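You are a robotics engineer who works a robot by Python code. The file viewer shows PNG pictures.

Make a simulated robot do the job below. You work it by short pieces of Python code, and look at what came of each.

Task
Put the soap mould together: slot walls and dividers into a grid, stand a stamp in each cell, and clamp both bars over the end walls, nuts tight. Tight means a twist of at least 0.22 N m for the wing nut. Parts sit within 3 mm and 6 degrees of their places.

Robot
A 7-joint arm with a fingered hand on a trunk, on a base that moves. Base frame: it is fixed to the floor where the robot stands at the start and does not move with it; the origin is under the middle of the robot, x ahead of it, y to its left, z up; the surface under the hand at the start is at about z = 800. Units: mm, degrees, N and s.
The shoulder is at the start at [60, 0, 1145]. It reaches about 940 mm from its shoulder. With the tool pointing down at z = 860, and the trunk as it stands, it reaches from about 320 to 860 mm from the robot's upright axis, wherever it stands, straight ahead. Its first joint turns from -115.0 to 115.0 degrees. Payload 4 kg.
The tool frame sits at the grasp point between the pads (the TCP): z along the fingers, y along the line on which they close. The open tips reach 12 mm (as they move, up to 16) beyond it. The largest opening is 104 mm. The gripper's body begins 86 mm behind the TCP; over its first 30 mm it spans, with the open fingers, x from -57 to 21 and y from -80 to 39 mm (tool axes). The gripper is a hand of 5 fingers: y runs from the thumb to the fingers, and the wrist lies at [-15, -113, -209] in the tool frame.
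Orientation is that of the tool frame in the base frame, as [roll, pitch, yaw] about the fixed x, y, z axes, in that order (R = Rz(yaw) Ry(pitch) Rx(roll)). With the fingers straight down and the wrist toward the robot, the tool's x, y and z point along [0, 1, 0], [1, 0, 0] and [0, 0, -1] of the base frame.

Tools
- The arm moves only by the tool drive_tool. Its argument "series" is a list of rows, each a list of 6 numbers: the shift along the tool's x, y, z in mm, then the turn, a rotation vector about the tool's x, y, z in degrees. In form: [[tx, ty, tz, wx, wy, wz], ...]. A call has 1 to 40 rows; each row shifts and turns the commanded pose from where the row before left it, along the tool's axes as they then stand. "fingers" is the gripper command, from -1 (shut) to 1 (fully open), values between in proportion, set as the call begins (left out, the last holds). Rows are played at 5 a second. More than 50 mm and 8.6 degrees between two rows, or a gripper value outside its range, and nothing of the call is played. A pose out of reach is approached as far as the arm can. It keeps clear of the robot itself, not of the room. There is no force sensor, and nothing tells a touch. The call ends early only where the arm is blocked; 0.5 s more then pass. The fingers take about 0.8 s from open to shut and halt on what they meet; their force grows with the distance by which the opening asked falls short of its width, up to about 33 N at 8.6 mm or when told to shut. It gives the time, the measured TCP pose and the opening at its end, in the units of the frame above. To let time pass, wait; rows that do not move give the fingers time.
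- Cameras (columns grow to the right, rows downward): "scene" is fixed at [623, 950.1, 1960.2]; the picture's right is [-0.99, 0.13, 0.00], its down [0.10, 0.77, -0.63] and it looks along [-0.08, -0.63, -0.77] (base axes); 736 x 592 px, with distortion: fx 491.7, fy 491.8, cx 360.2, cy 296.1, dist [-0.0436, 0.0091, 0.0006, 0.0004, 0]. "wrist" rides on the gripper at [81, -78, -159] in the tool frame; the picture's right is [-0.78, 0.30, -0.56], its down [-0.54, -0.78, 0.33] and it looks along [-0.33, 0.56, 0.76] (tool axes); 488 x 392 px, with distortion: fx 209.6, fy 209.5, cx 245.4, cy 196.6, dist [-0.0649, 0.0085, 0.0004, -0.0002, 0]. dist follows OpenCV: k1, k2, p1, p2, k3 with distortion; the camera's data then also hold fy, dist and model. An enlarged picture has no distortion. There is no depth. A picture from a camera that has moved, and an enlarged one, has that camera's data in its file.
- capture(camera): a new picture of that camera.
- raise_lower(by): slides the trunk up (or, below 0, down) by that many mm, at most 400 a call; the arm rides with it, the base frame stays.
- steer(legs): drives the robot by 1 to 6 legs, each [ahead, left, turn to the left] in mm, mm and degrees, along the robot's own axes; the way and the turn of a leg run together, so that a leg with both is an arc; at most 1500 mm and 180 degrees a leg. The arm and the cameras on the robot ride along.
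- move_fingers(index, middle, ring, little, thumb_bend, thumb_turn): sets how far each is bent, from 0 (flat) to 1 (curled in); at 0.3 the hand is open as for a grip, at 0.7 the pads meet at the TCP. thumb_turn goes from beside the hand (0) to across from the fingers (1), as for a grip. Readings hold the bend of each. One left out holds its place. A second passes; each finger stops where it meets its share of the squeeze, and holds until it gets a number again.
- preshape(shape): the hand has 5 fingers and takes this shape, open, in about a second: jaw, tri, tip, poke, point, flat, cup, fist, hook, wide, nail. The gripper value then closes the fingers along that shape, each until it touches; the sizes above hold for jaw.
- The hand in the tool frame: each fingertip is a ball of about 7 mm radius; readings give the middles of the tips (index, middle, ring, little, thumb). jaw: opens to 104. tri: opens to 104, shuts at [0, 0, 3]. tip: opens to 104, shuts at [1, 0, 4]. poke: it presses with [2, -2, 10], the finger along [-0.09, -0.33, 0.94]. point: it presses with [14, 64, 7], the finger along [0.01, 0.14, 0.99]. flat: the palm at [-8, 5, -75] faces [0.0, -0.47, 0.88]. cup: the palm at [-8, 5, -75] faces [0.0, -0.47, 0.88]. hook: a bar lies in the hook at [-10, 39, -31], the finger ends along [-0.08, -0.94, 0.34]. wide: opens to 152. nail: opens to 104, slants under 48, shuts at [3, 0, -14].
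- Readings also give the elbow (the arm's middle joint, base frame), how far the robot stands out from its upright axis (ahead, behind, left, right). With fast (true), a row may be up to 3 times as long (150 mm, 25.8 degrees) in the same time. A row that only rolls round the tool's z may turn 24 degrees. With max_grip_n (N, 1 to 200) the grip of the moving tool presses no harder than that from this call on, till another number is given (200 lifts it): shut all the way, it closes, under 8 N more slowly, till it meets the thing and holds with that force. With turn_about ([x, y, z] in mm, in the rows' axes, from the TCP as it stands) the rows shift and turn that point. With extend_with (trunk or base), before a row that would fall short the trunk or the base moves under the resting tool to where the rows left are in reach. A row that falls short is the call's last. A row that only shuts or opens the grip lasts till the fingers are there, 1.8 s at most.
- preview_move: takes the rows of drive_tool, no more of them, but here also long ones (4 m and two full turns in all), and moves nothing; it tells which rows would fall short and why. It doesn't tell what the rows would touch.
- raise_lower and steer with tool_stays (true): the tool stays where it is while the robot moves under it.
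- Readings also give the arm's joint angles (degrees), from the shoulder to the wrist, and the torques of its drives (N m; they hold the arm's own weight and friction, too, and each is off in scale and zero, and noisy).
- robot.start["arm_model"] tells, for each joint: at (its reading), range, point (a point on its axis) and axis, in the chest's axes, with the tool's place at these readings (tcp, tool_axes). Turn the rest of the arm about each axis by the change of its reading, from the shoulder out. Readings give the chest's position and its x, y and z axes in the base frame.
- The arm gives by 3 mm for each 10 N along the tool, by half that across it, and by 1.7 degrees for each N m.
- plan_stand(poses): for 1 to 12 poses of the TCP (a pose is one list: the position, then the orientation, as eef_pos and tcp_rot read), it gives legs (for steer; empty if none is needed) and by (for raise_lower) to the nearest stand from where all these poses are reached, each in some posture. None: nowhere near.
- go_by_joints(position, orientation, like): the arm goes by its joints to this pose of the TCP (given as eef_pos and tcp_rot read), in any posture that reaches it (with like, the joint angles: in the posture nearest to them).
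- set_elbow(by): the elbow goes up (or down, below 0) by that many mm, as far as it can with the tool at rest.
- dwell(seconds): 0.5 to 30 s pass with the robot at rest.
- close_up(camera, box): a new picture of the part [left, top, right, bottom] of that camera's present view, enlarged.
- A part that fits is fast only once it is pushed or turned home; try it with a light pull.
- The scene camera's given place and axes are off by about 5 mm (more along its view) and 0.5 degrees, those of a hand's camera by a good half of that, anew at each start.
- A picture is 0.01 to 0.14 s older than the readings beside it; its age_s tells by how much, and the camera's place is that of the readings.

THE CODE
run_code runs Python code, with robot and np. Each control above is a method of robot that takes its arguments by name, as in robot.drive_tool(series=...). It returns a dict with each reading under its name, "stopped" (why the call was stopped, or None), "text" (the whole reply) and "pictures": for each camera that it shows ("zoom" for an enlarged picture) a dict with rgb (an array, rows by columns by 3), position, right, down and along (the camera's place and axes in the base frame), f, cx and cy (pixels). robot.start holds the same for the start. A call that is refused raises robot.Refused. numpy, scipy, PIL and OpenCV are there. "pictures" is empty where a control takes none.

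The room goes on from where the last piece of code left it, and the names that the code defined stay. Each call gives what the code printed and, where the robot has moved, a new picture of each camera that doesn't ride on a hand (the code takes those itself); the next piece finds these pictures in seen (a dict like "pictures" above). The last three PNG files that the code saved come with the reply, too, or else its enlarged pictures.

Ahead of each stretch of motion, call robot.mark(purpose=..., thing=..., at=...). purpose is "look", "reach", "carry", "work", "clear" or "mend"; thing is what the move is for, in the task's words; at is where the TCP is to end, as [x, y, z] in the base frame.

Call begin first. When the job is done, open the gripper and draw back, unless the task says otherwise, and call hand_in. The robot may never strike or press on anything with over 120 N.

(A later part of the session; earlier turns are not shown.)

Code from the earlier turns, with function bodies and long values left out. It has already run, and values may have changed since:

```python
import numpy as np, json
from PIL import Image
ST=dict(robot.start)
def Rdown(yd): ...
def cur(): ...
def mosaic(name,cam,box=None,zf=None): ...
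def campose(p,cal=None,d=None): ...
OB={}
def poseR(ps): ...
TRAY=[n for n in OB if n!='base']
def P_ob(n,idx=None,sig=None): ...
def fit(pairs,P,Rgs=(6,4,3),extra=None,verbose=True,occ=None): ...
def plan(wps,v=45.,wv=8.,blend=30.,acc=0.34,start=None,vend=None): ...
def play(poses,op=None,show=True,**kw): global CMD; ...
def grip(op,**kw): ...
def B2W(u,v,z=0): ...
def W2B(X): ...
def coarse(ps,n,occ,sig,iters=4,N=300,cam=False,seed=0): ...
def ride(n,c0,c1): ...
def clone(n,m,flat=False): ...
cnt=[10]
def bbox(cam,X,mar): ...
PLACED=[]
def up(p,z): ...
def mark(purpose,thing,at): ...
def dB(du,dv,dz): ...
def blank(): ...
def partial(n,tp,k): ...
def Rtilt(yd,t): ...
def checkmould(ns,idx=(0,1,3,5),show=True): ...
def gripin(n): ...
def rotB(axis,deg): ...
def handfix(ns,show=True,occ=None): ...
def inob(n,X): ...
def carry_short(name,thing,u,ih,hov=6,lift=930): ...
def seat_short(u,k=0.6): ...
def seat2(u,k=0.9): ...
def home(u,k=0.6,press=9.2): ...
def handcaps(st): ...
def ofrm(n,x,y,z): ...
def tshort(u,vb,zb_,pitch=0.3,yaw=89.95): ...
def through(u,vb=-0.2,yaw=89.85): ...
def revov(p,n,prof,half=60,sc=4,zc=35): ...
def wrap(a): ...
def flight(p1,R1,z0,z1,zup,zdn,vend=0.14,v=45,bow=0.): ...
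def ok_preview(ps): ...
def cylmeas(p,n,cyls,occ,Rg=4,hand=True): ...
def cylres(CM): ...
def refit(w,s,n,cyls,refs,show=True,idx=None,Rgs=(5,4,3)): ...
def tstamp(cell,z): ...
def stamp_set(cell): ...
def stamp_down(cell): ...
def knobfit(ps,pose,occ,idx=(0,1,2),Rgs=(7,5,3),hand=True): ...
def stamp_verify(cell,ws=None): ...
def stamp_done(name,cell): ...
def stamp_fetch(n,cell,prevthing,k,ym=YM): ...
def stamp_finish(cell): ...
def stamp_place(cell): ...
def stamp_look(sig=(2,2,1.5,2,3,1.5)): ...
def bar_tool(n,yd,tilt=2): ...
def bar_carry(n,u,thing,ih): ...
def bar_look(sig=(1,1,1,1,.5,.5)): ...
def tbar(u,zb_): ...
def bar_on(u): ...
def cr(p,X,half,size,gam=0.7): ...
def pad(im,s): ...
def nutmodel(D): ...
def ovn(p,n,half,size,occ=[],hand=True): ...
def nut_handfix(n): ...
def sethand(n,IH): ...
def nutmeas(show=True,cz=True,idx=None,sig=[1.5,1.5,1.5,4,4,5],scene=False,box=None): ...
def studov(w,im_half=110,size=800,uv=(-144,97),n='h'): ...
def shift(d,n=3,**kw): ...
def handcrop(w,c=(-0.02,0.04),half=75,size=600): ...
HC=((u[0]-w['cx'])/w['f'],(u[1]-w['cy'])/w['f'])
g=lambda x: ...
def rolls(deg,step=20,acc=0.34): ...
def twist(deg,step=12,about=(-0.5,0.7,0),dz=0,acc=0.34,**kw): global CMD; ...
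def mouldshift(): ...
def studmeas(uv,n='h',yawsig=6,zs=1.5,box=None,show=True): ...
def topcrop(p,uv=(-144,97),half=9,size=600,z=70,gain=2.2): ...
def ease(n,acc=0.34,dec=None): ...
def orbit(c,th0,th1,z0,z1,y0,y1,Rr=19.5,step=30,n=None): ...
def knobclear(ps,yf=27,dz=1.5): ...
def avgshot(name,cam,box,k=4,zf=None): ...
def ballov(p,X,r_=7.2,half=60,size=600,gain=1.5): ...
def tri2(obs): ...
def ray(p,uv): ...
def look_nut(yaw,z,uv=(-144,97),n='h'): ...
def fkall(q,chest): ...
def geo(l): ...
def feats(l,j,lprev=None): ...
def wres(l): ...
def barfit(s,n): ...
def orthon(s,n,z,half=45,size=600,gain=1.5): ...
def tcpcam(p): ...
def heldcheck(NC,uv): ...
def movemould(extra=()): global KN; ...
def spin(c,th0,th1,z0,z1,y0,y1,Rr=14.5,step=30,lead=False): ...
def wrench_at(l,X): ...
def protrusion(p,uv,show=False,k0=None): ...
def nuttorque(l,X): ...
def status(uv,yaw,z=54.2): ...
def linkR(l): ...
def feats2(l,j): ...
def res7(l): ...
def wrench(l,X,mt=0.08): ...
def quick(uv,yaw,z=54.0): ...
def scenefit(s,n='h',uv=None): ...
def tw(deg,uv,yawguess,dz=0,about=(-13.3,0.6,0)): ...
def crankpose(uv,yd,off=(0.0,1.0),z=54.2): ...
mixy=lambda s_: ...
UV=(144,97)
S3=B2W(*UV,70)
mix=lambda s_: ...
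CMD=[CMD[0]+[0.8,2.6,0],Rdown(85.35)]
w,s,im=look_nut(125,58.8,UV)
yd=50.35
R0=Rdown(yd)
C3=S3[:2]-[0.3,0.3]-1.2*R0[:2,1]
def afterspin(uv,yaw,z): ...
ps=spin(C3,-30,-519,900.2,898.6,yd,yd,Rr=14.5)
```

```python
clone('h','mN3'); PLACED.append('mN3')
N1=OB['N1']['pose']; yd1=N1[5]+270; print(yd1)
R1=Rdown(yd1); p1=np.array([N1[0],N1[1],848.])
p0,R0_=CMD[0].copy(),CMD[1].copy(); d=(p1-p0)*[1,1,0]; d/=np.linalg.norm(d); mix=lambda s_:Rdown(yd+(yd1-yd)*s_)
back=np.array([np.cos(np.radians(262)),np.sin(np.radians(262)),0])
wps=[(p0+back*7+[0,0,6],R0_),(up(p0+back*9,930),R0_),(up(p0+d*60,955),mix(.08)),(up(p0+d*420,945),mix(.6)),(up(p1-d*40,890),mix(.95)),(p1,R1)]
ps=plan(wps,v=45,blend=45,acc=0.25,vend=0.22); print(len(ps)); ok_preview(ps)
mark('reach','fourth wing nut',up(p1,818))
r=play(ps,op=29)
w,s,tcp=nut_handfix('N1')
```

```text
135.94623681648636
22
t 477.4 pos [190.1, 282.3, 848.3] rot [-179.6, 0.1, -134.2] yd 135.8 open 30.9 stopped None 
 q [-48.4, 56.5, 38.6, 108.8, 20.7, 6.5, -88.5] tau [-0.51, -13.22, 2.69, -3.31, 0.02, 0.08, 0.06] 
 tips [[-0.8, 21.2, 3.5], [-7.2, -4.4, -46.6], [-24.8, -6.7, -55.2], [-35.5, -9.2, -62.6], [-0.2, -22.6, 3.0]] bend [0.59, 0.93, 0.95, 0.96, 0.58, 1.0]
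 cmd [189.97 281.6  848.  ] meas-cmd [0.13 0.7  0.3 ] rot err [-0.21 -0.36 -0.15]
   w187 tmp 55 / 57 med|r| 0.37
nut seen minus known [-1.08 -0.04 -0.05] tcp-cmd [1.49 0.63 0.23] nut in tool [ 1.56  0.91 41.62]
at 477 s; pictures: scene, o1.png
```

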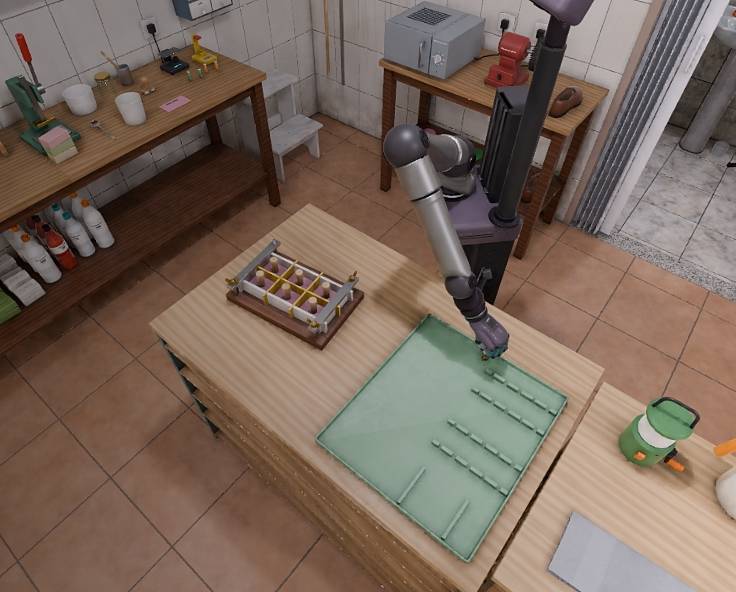

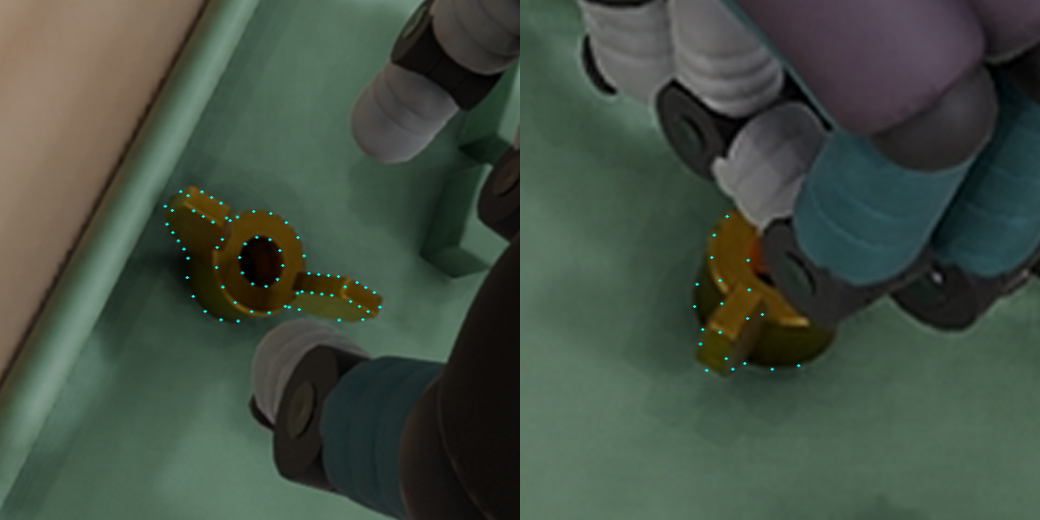

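```python
pos,R=cur(); nt=R.T@(OB['N1']['pose'][:3]-tcp)
p=CMD[0]+R@(nt-[0.1,-0.2,10.3])
ps=plan([(p,CMD[1])],v=11,acc=0.35,vend=0.25); print(len(ps),p)
r=play(ps)
w,s,tcp=nut_handfix('N1')
```

```text
6 [188.34 281.21 816.67]
t 479.0 pos [188.0, 282.0, 817.9] rot [-179.7, 0.0, -134.1] yd 135.9 open 30.9 stopped None 
 q [-48.5, 61.9, 38.6, 107.6, 18.8, 3.4, -89.9] tau [-0.04, -12.84, 2.73, -2.29, -0.04, -0.07, -0.03] 
 tips [[-0.8, 21.2, 3.5], [-7.2, -4.4, -46.6], [-24.8, -6.7, -55.2], [-35.5, -9.2, -62.6], [-0.2, -22.6, 3.0]] bend [0.59, 0.93, 0.95, 0.96, 0.58, 1.0]
 cmd [188.34 281.21 816.67] meas-cmd [-0.34  0.79  1.23] rot err [-0.21 -0.22 -0.05]
   w188 tmp 52 / 56 med|r| 0.62
nut seen minus known [-0.41 -0.49 -0.55] tcp-cmd [0.28 0.58 0.54] nut in tool [-0.8  -1.04 10.62]
at 479 s; pictures: scene, o1.png
```

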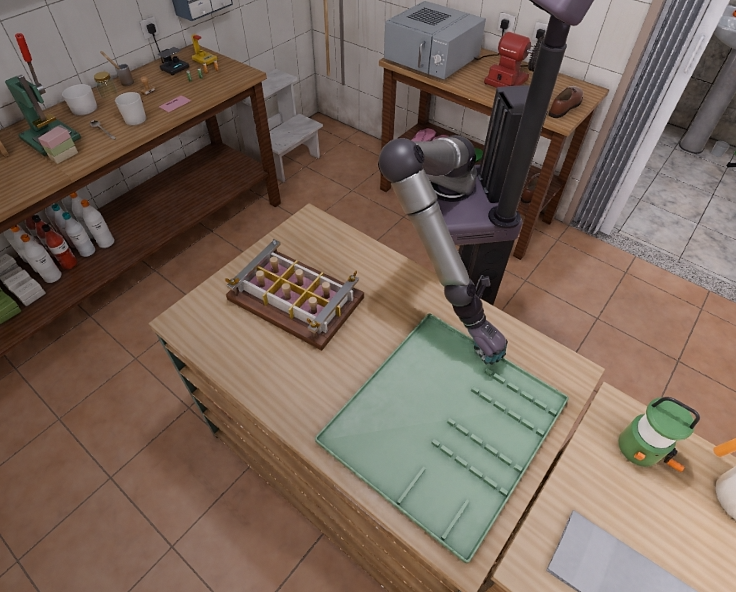

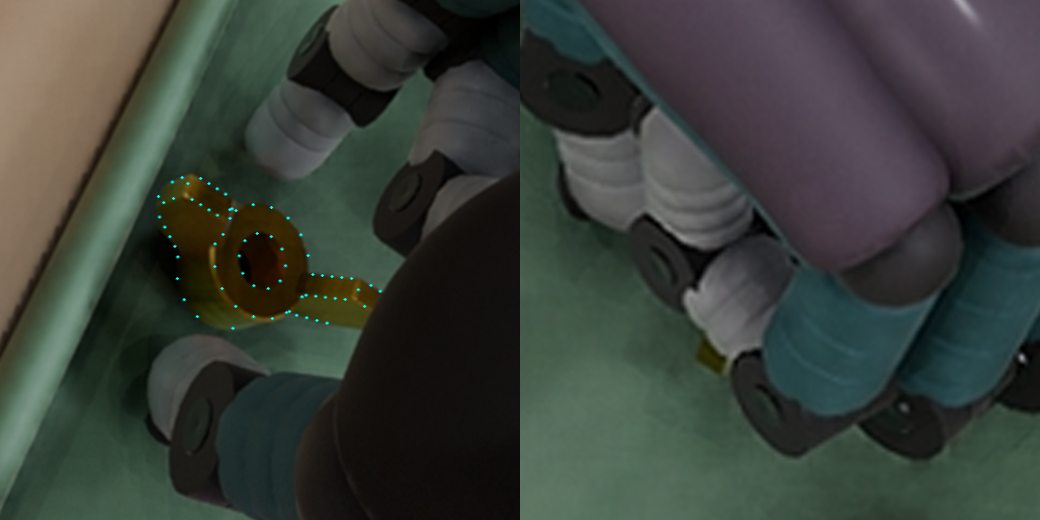

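```python
r=grip(0,max_grip_n=12)
w,s,tcp=nut_handfix('N1')
Image.fromarray(g(g(handcrop(w,HC)))).save('o2.png')
```

```text
t 480.7 pos [187.9, 282.4, 818.0] rot [-180.0, 0.1, -134.1] yd 135.9 open 14.4 stopped None 
 q [-48.2, 62.2, 38.9, 107.4, 18.7, 3.3, -90.1] tau [-0.5, -13.27, 2.11, -1.33, 0.03, 0.19, 0.03] 
 tips [[2.4, 12.8, 4.2], [-7.8, -4.8, -51.5], [-25.0, -6.6, -59.2], [-35.9, -8.0, -65.9], [0.0, -12.4, 1.5]] bend [0.65, 0.96, 0.98, 0.99, 0.65, 1.0]
 cmd [188.34 281.21 816.67] meas-cmd [-0.44  1.19  1.33] rot err [ 0.07 -0.07 -0.05]
   w189 tmp 27 / 34 med|r| 0.80
nut seen minus known [-1.25  2.86  3.59] tcp-cmd [ 1.32 -2.01  0.67] nut in tool [-1.91  1.44 10.75]
at 481 s; pictures: scene, o1.png, o2.png
```

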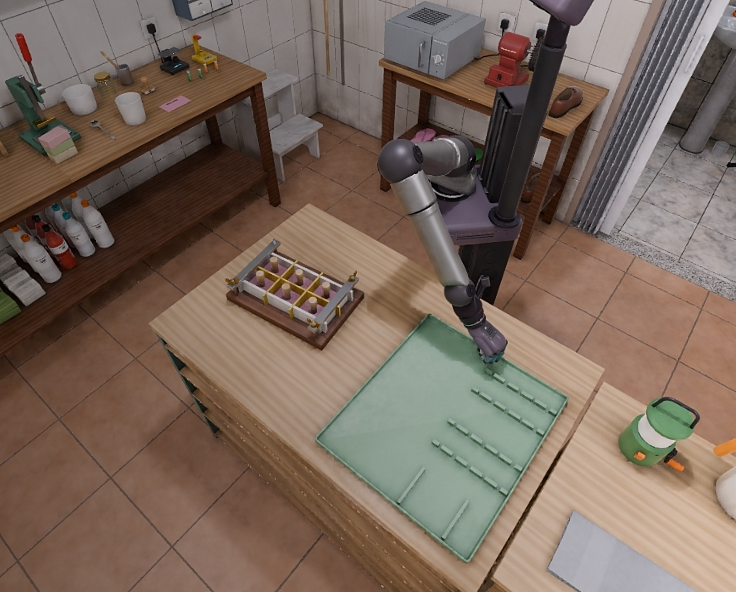

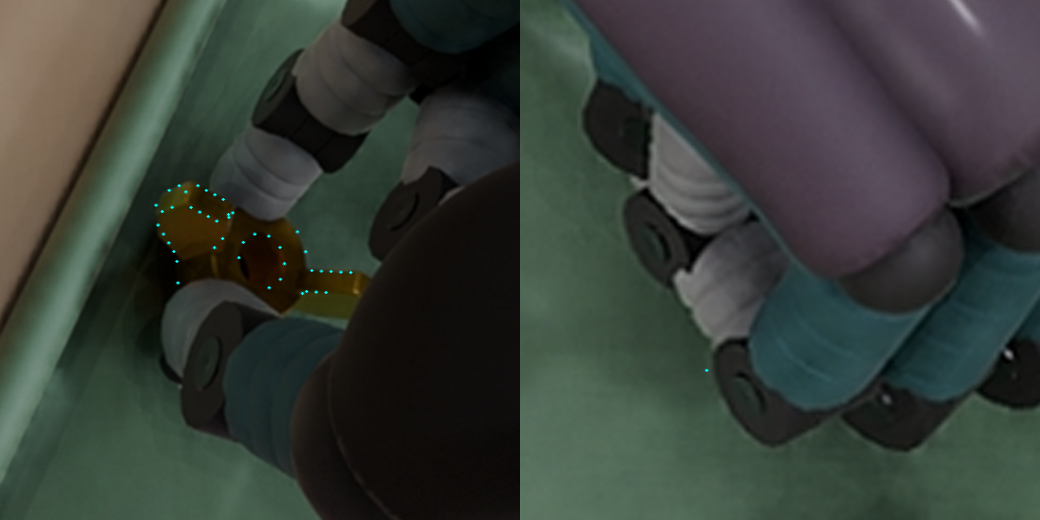

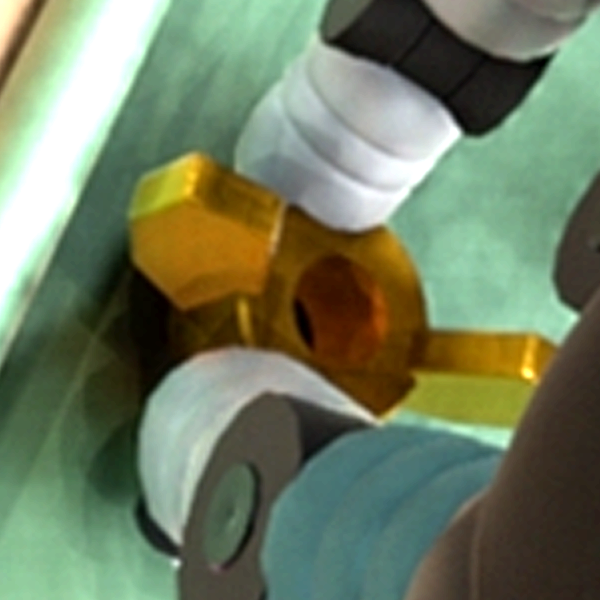

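```python
clone('tmp','h'); OB['h']['flat']=False
pos,R=cur(); IH=(R.T@(OB['N1']['pose'][:3]-tcp), R.T@poseR(OB['tmp']['pose']))
TRAY.remove('N1'); UV=(144,-97); S4=B2W(*UV,70); print(S4)
R1=Rdown(80); p1=S4+[0,0,8]-R1@IH[0]-[0,0.3,1.0]
p0,R0_=CMD[0].copy(),CMD[1].copy(); d=(p1-p0)*[1,1,0]; d/=np.linalg.norm(d); mix=lambda s_:Rdown(yd1+(80-yd1)*s_)
wps=[(p0+[1.5,1.5,32],R0_),(up(p0+d*40,890),mix(.05)),(up(p0+d*260,948),mix(.4)),(up(p1-d*30,955),mix(.95)),(up(p1,938),R1),(p1,R1)]
ps=plan(wps,v=45,blend=45,acc=0.2,vend=0.14); print(len(ps)); ok_preview(ps)
mark('carry','fourth wing nut',p1-[0,0,20])
r=play(ps)
sethand('h',IH)
w=nutmeas(show=False,sig=[1.5,1.5,0.5,5,5,6]); print('tcpcam-cmd',tcpcam(w)-CMD[0],'nut in tool',cur()[1].T@(OB['h']['pose'][:3]-tcpcam(w)))
s=mosaic('s%d'%cnt[0],'scene',bbox('scene',np.array([S4+[40,40,-50],S4+[-40,-40,40]]),5))
Image.fromarray(np.hstack([g(studov(w,75,size=700,uv=UV)),g(ovn(s,'h',70,700,hand=False))])).save('o1.png')
```

```text
[ 749.45 -164.95  900.17]
23
t 486.3 pos [746.5, -167.1, 918.2] rot [179.7, -0.1, 170.2] yd 80.2 open 14.4 stopped None 
 q [29.1, 56.5, 29.8, 78.4, 16.5, 51.3, -102.3] tau [-0.73, -16.83, 2.55, -5.51, 0.48, 0.14, 0.05] 
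 tips [[0.1, 14.3, 3.9], [-7.2, -2.1, -58.6], [-25.0, -4.3, -65.0], [-36.2, -5.9, -70.4], [1.4, -11.7, 2.2]] bend [0.65, 1.0, 1.0, 1.0, 0.65, 1.0]
 cmd [ 747.31 -166.34  917.92] meas-cmd [-0.81 -0.76  0.28] rot err [0.31 0.05 0.2 ]
   w190 h 33 / 34 med|r| 0.99
cam d [-0.63  0.29 -0.03 -0.05 -0.02 -0.03] nut in base [145.93 -97.89  76.03] angles [  3.68  -2.71 169.94]
tcpcam-cmd [-0.35 -0.7   0.12] nut in tool [-3.36  0.7  11.84]
at 486 s; pictures: scene, o1.png
```

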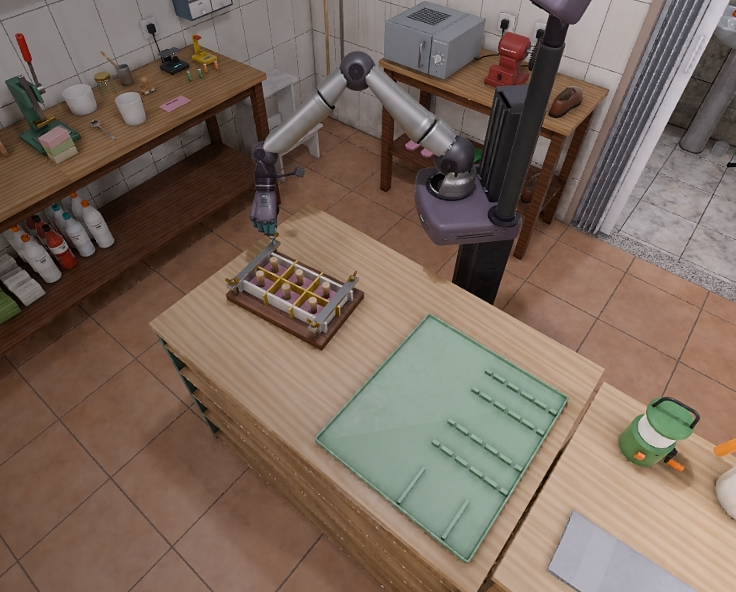

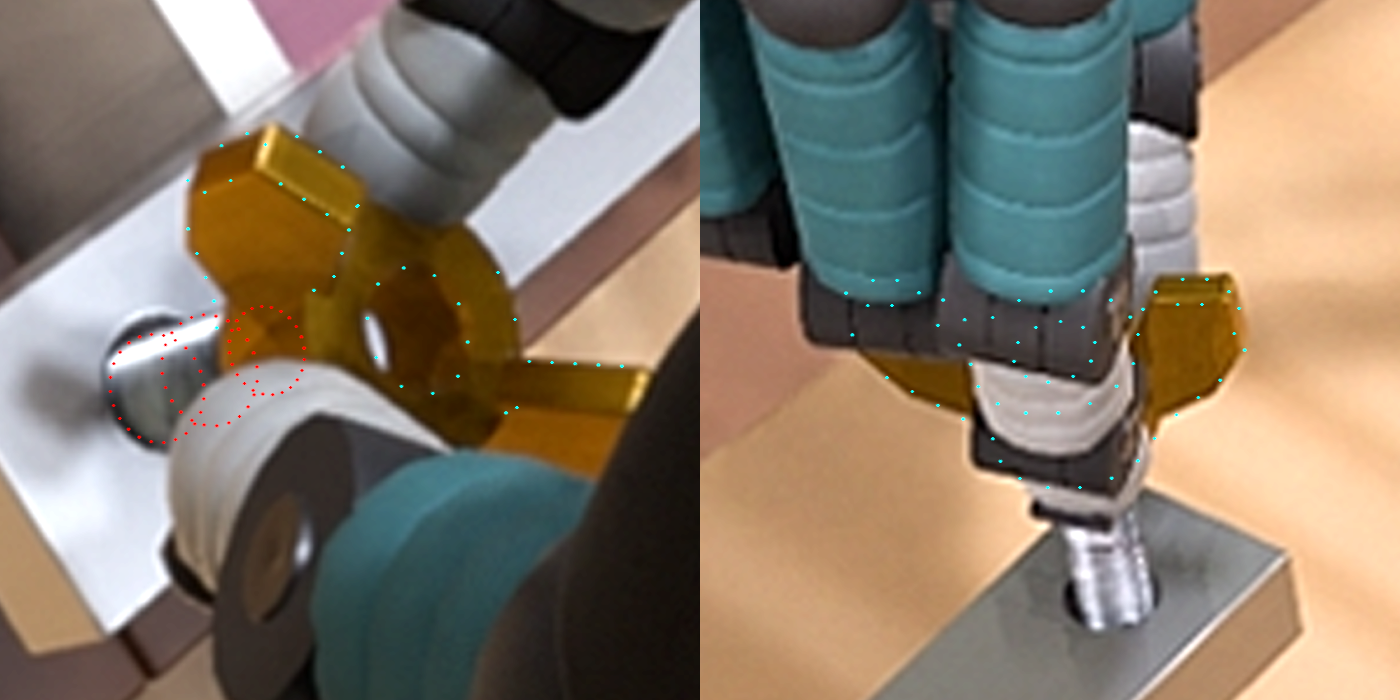

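```python
pos,R=cur(); o=OB['h']['pose']; o[:3]+=R@np.array([0.45,-0.43,-0.95])
coarse([w,s],'h',[],[.6,.6,.3,3,3,4],iters=4,N=250)
M,sd=fit({w['name']:['h'],s['name']:['h']},P_ob('h',None,[1,1,0.4,4,4,6]),Rgs=(4,3,2),verbose=True,occ={w['name']:[],s['name']:[]})
print(W2B(o[:3]),o[3:],'in tool',R.T@(o[:3]-tcpcam(w)),'axis in tool',R.T@poseR(o)[:,2])
Image.fromarray(np.hstack([g(studov(w,75,size=700,uv=UV)),g(ovn(s,'h',70,700,hand=False))])).save('o1.png')
```

```text
w190 h 34 / 35 med|r| 0.88
   s190 h 10 / 15 med|r| 0.72
[145.66 -97.79  75.97] [  3.    -3.64 170.04] in tool [-3.17  0.92 11.9 ] axis in tool [-0.06  0.06 -1.  ]
at 486 s; pictures: o1.png
```

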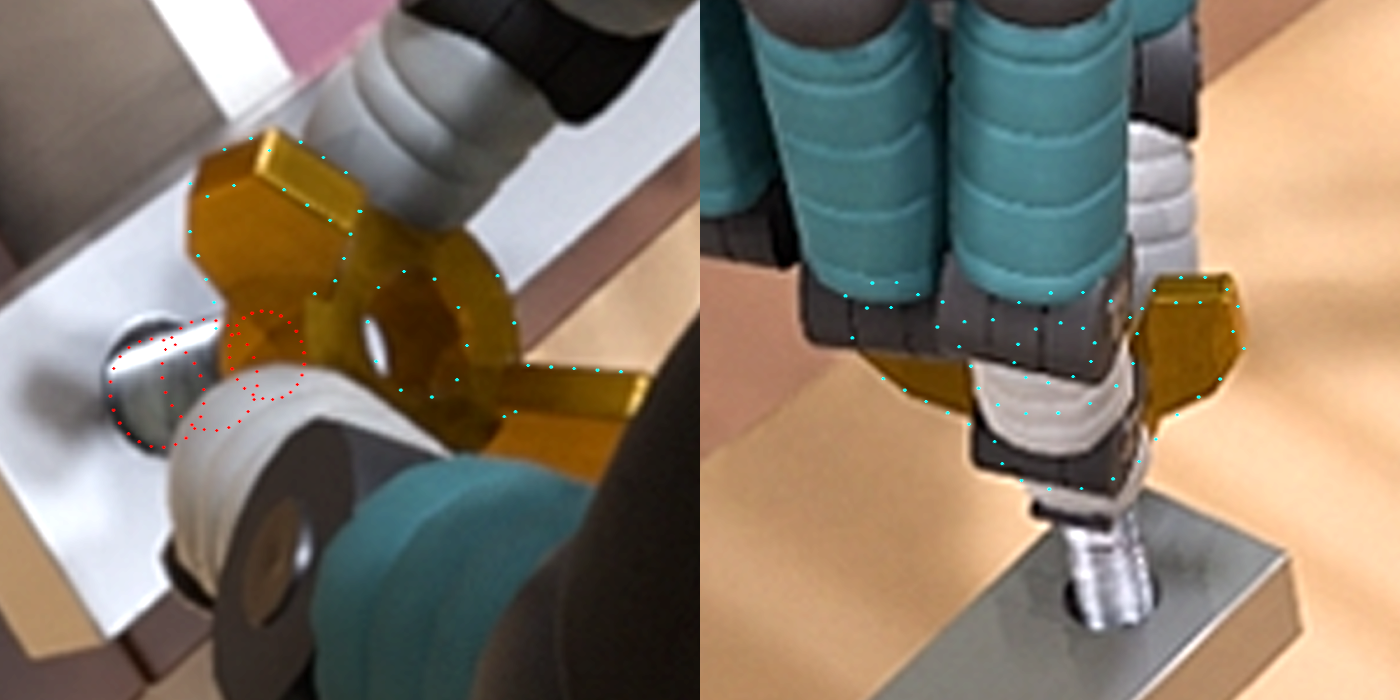

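```python
o[:3]=tcpcam(w)+R@np.array([-3.1,0.85,10.9]); o[3:5]*=0.4
Rc,Cc=campose(w); NC=Rc@(o[:3]-Cc)
d=B2W(*UV,72.0)-o[:3]; print(d)
r=shift(d*[.9,.9,1],3)
w=heldcheck(NC,UV)
```

```text
[-0.71  1.72 -4.97]
t 487.5 pos [746.3, -164.7, 913.9] rot [179.7, -0.1, 170.2] yd 80.2 open 14.4 stopped None 
 q [28.8, 56.9, 29.8, 78.6, 16.4, 50.6, -102.4] tau [-0.27, -16.4, 2.49, -5.84, 0.47, 0.19, 0.02] 
 tips [[0.1, 14.3, 3.9], [-7.2, -2.1, -58.6], [-25.0, -4.3, -65.0], [-36.2, -5.9, -70.4], [-0.8, -11.4, 1.6]] bend [0.65, 1.0, 1.0, 1.0, 0.65, 1.0]
 cmd [ 746.67 -164.79  912.95] meas-cmd [-0.37  0.09  0.95] rot err [0.31 0.05 0.2 ]
nut if unmoved in hand [143.45 -95.75  72.54] tcpcam-cmd [-0.01  0.84  0.7 ] wrist res [ 0.   -0.01 -0.  ]
at 488 s; pictures: scene, o1.png
```

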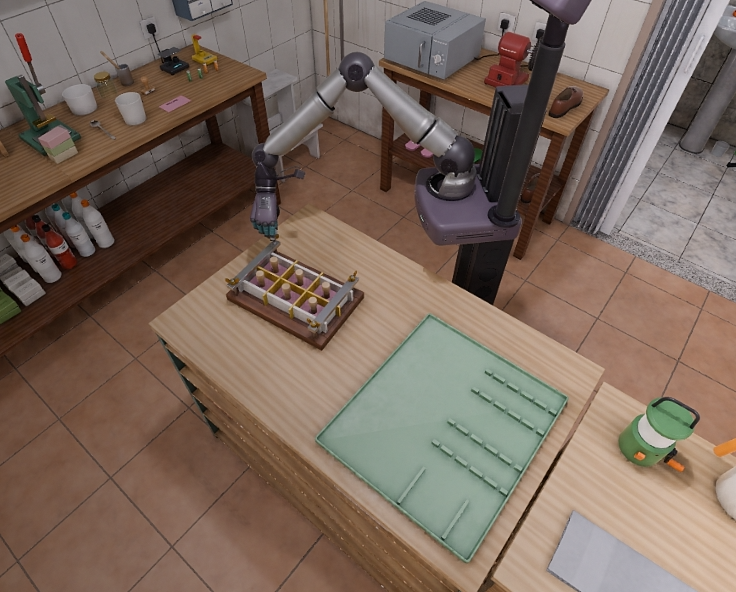

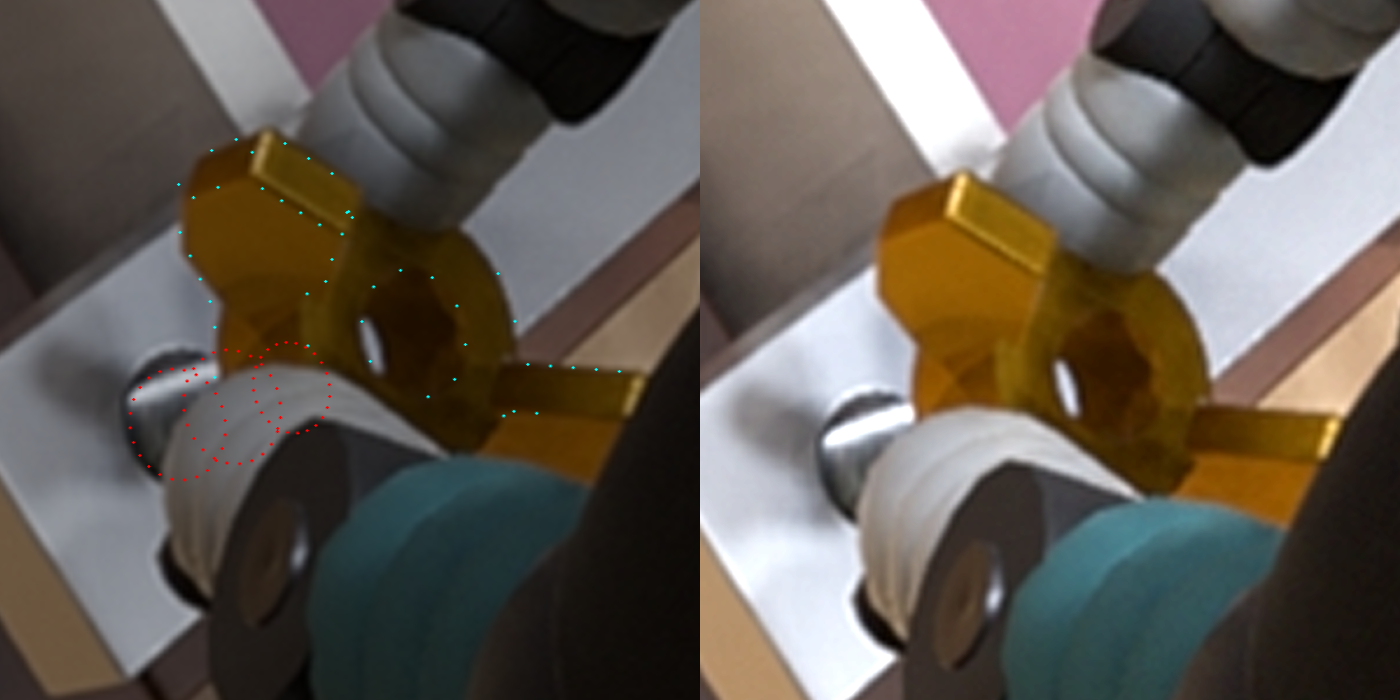

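```python
c0=[CMD[0].copy(),CMD[1].copy()]; lat=dB(0.35,-0.85,0)
r=play([(c0[0]+lat*a+[0,0,-b],c0[1]) for a,b in((.7,.4),(1,1.3),(1,3.0),(1,4.8),(1,5.8))]); ride('h',c0,CMD)
w=heldcheck(NC,UV)
```

```text
t 488.9 pos [746.5, -165.1, 907.8] rot [179.8, -0.1, 170.2] yd 80.2 open 14.9 stopped None 
 q [28.8, 57.6, 29.7, 78.5, 16.3, 50.2, -102.7] tau [-0.67, -16.3, 2.73, -5.42, 0.55, 0.09, 0.0] 
 tips [[0.3, 13.2, 3.9], [-7.2, -2.1, -58.6], [-25.0, -4.3, -65.0], [-36.2, -5.9, -70.4], [1.0, -12.0, 1.7]] bend [0.65, 1.0, 1.0, 1.0, 0.65, 1.0]
 cmd [ 746.41 -165.67  907.15] meas-cmd [0.09 0.57 0.65] rot err [0.21 0.06 0.2 ]
nut if unmoved in hand [143.89 -96.47  66.64] tcpcam-cmd [0.06 0.73 0.5 ] wrist res [ 0.08 -0.12 -0.02]
at 489 s; pictures: scene, o1.png
```

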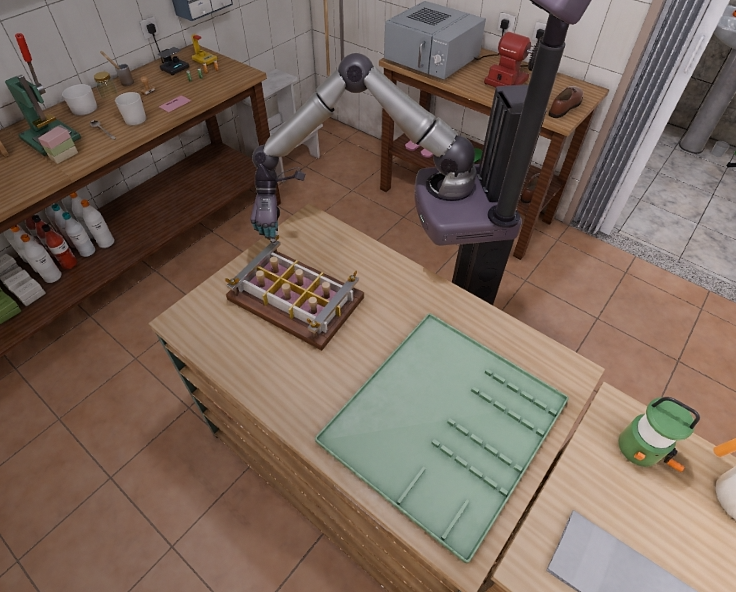

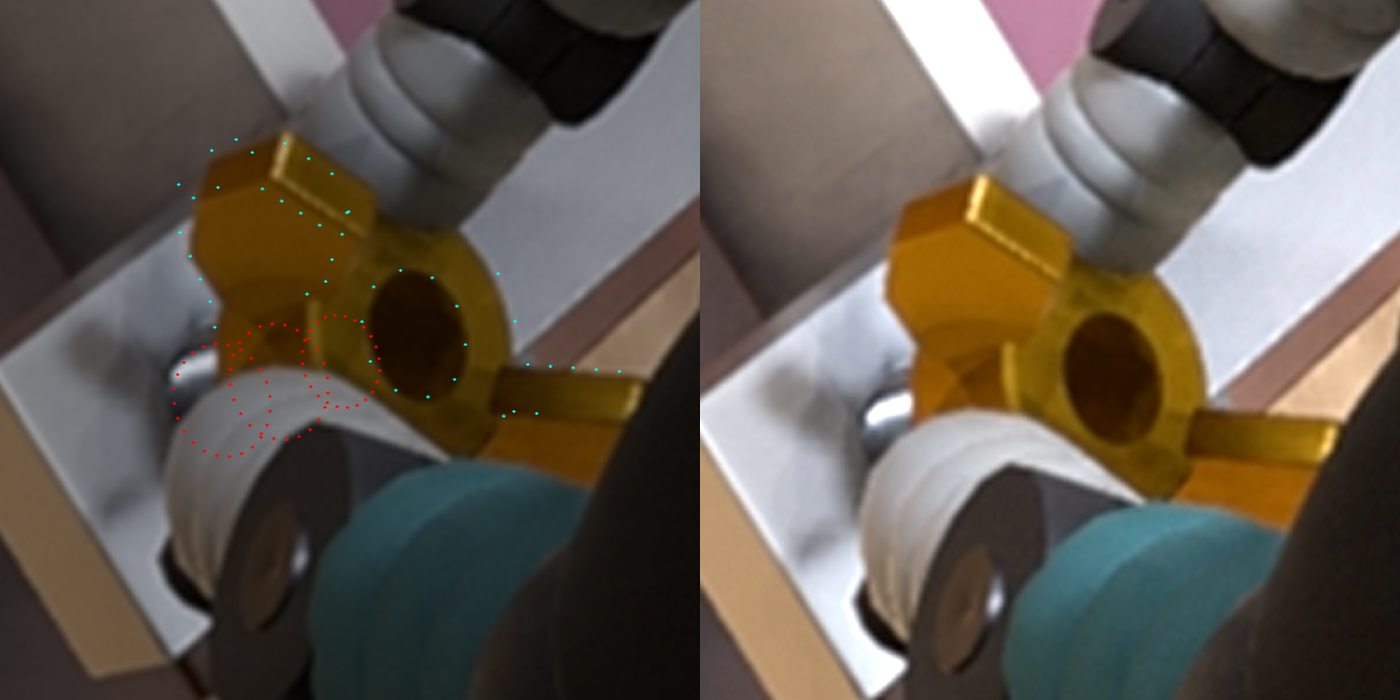

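```python
s=mosaic('s%d'%cnt[0],'scene',bbox('scene',np.array([S4+[40,40,-50],S4+[-40,-40,40]]),5))
o=OB['h']['pose']; o[3:5]=[3,-6]; pos,R=cur()
coarse([w,s],'h',[],[.8,.8,.5,3,4,3],iters=4,N=250)
M,sd=fit({w['name']:['h'],s['name']:['h']},P_ob('h',None,[1,1,0.5,4,4,6]),Rgs=(4,3,2),verbose=True,occ={w['name']:[],s['name']:[]})
print(W2B(o[:3]),'top',W2B(ofrm('h',0,0,11.2).reshape(3)),o[3:],'in tool',R.T@(o[:3]-tcpcam(w)),'axis in tool',R.T@poseR(o)[:,2],'stud in tool',R.T@(S4-tcpcam(w)))
print(wrench(ST,B2W(*UV,70)))
Image.fromarray(np.hstack([g(studov(w,75,size=700,uv=UV)),g(ovn(s,'h',70,700,hand=False))])).save('o1.png')
```

```text
w192 h 32 / 33 med|r| 0.39
   s192 h 11 / 16 med|r| 0.45
[143.57 -96.55  66.04] top [144.52 -95.47  77.15] [  2.44  -6.95 170.31] in tool [-2.8   1.06 11.43] axis in tool [-0.12  0.05 -0.99] stud in tool [-2.95  0.47  7.48]
(array([ 0.63,  0.67, -0.37]), np.float64(-0.00850825376976689), np.float64(0.06106414436322333))
at 489 s; pictures: o1.png
```

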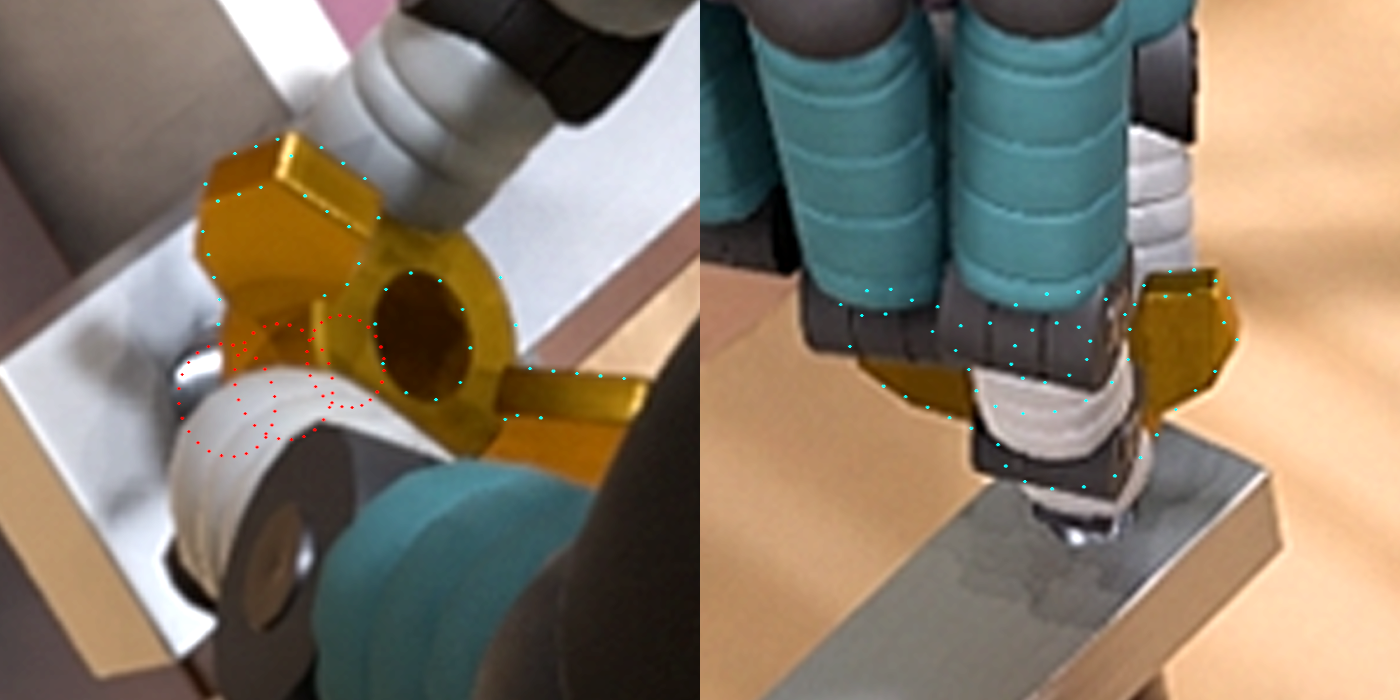

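```python
c0=[CMD[0].copy(),CMD[1].copy()]; lat=c0[1]@np.array([0.8,-0.8,0])
r=play([(c0[0]+lat*a+[0,0,-b],c0[1]) for a,b in((.7,.5),(1,2),(1,4.5),(1,7),(1,8.8),(1,9.3))]); ride('h',c0,CMD)
w=heldcheck(NC,UV); print(wrench(ST,B2W(*UV,66)))
Image.fromarray(topcrop(w,UV)).save('o2.png')
```

```text
t 490.8 pos [745.1, -165.6, 900.5] rot [179.7, -0.1, 170.2] yd 80.2 open 13.2 stopped None 
 q [29.0, 58.5, 29.7, 78.6, 16.2, 49.5, -103.3] tau [-0.53, -15.66, 2.2, -5.0, 0.33, 0.03, 0.01] 
 tips [[0.9, 11.9, 4.4], [-7.2, -2.1, -58.6], [-25.0, -4.3, -65.0], [-36.2, -5.9, -70.4], [1.0, -12.0, 1.7]] bend [0.66, 1.0, 1.0, 1.0, 0.65, 1.0]
 cmd [ 745.48 -166.32  897.85] meas-cmd [-0.38  0.72  2.65] rot err [0.31 0.05 0.2 ]
nut if unmoved in hand [143.06 -97.57  58.52] tcpcam-cmd [-0.45  1.14  1.66] wrist res [-0.13 -0.19 -0.01]
(array([ 0.48,  0.32, -1.95]), np.float64(0.011113881503296704), np.float64(0.06155994855259248))
tan 0.7267559556121079
at 491 s; pictures: scene, o1.png, o2.png
```

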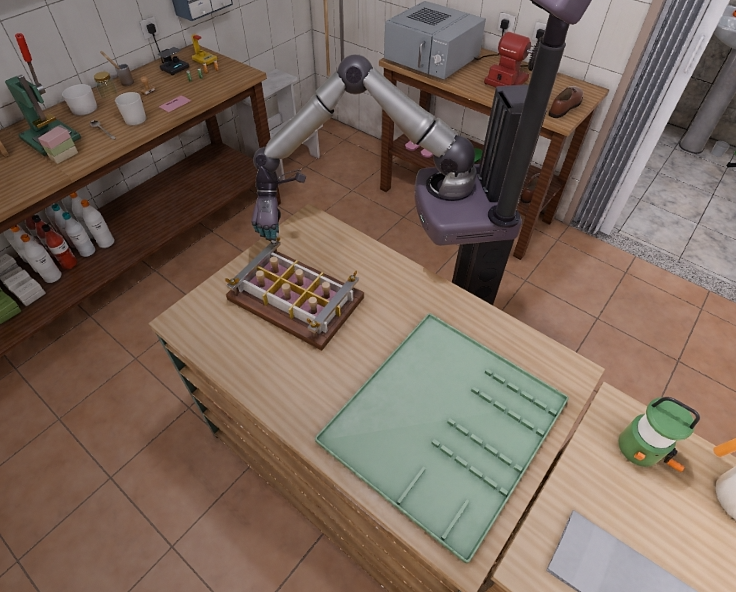

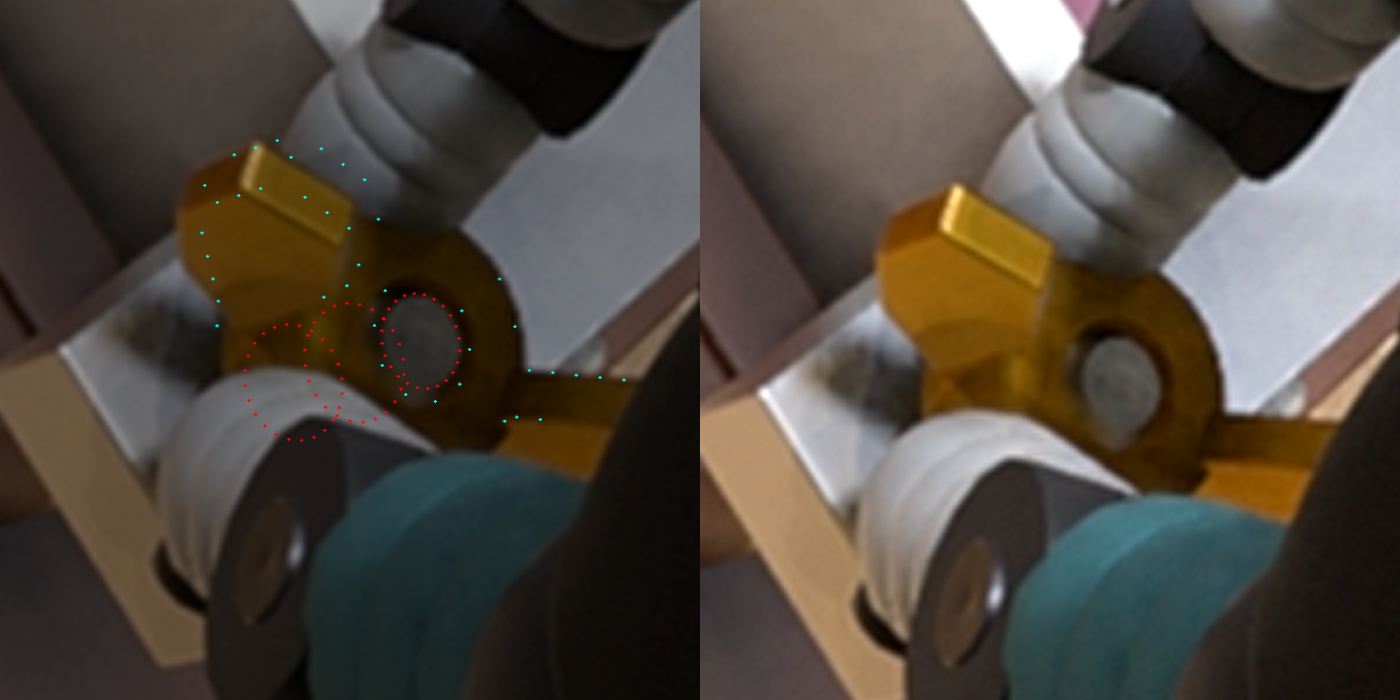

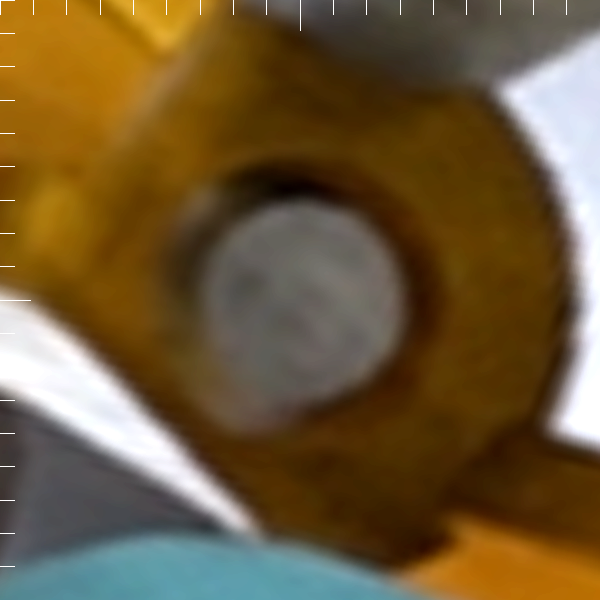

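```python
w=studmeas(UV,yawsig=4,show=False); Y0=OB['h']['pose'][5]
mark('work','fourth wing nut',CMD[0])
r=twist(35,8.4,about=(-3.6,1.0,0),dz=0.6,acc=0.5); print(wrench(ST,B2W(*UV,66)))
w,s,im=look_nut(135,58.8,UV); scenefit(s,uv=UV); Image.fromarray(g(im)).save('o1.png'); _=mouldshift()
```

```text
cam d [-0.1  -0.69 -0.14 -0.01  0.04 -0.11] refs 1090 | nut [143.96 -96.92  58.4 ] yaw 170.0 rel hand 0.0 26 0.45 tcpcam-cmd [-0.29  1.03  1.59]
t 492.5 pos [745.5, -163.4, 899.7] rot [179.8, -0.3, 135.4] yd 45.4 open 13.1 stopped None 
 q [29.8, 51.0, 28.7, 94.7, 29.0, 20.7, -85.9] tau [0.58, -15.29, 1.28, -6.11, 0.15, -1.02, -0.02] 
 tips [[1.0, 11.5, 3.2], [-8.2, -1.9, -58.9], [-25.0, -4.3, -65.0], [-36.2, -5.9, -70.4], [-0.9, -12.4, 2.4]] bend [0.66, 1.0, 1.0, 1.0, 0.65, 1.0]
 cmd [ 745.95 -164.12  897.25] meas-cmd [-0.45  0.72  2.45] rot err [0.35 0.07 0.4 ]
(array([ 2.73, -1.41, -1.75]), np.float64(0.10542665306740873), np.float64(0.06269358624432048))
cam d [-0.91 -0.76 -0.71 -0.11 -0.01  0.01] refs 1191 | nut [144.06 -97.08  58.58] yaw 143.0 rel hand 8.0 35 0.76 tcpcam-cmd [-1.02  1.51  1.64]
tan 0.7286840920116637
scene: nut [144.18 -96.84  58.42] yaw 144.0 rel hand 9.0 18
mould shift [-0.02  0.02  0.  ] 581 0.20534159486906103
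at 493 s; pictures: scene, o1.png
```

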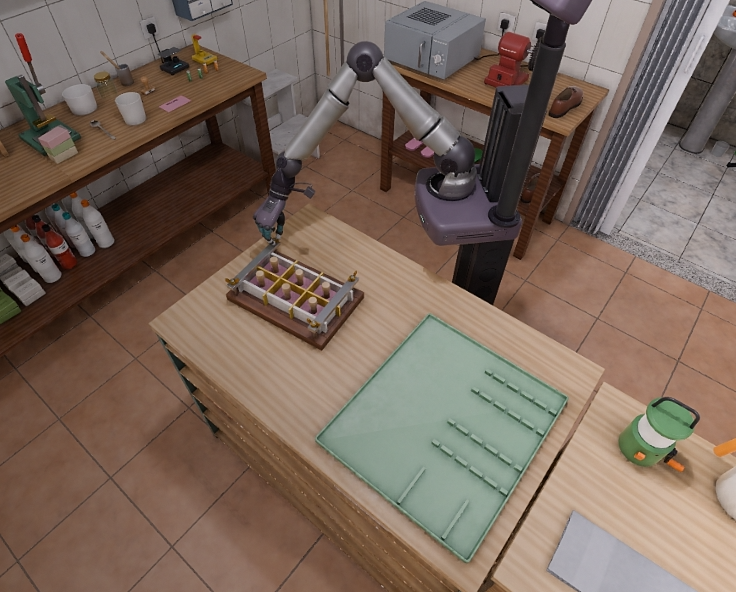

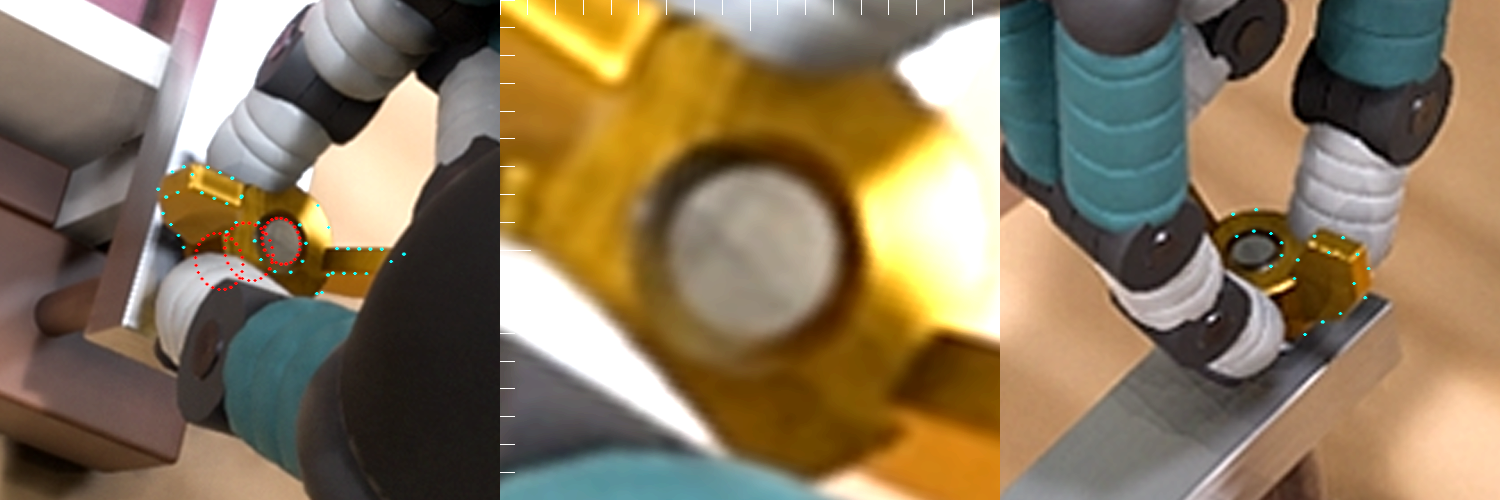

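```python
yd=45.; R0=Rdown(yd); C4=S4[:2]-[-0.3,0.7]-1.2*R0[:2,1]
ps=spin(C4,222,-755,844.6+58.9,844.6+55.8,yd,yd,Rr=14.5,lead=True); print(len(ps),knobclear(ps)); ok_preview(ps)
r=play(ps,op=41)
w,s=afterspin(UV,-90,55.7)
```

```text
35 15.71712420369613
t 500.2 pos [781.5, -153.6, 901.1] rot [179.8, 0.0, 135.2] yd 45.2 open 39.1 stopped None 
 q [24.2, 53.0, 24.9, 87.3, 28.6, 23.9, -82.2] tau [0.96, -15.08, 1.12, -4.99, 0.0, 0.11, -0.03] 
 tips [[0.7, 27.0, 4.2], [-8.9, -3.8, -47.2], [-25.0, -6.2, -55.6], [-36.1, -7.4, -61.7], [-4.4, -26.9, 3.1]] bend [0.54, 0.93, 0.95, 0.96, 0.56, 1.0]
 cmd [ 781.14 -155.3   900.4 ] meas-cmd [0.36 1.7  0.7 ] rot err [ 0.14 -0.14  0.2 ]
mould shift [ 0.    0.01 -0.  ] 580 0.19734940033639817
cam d [-0.57 -0.35 -0.23 -0.04 -0.06 -0.12] refs 1164 | nut [143.97 -97.21  55.37] yaw -92.1 rel hand -47.1 67 0.93 tcpcam-cmd [-0.08  0.94  0.53]
tan 0.5068234973861659
scene: nut [144.02 -96.99  55.71] yaw -92.1 rel hand -47.1 41
thumb z_b 67.6 R 19.6 ang -36 force [-2.  -1.3 -1.1]
at 501 s; pictures: scene, o1.png
```

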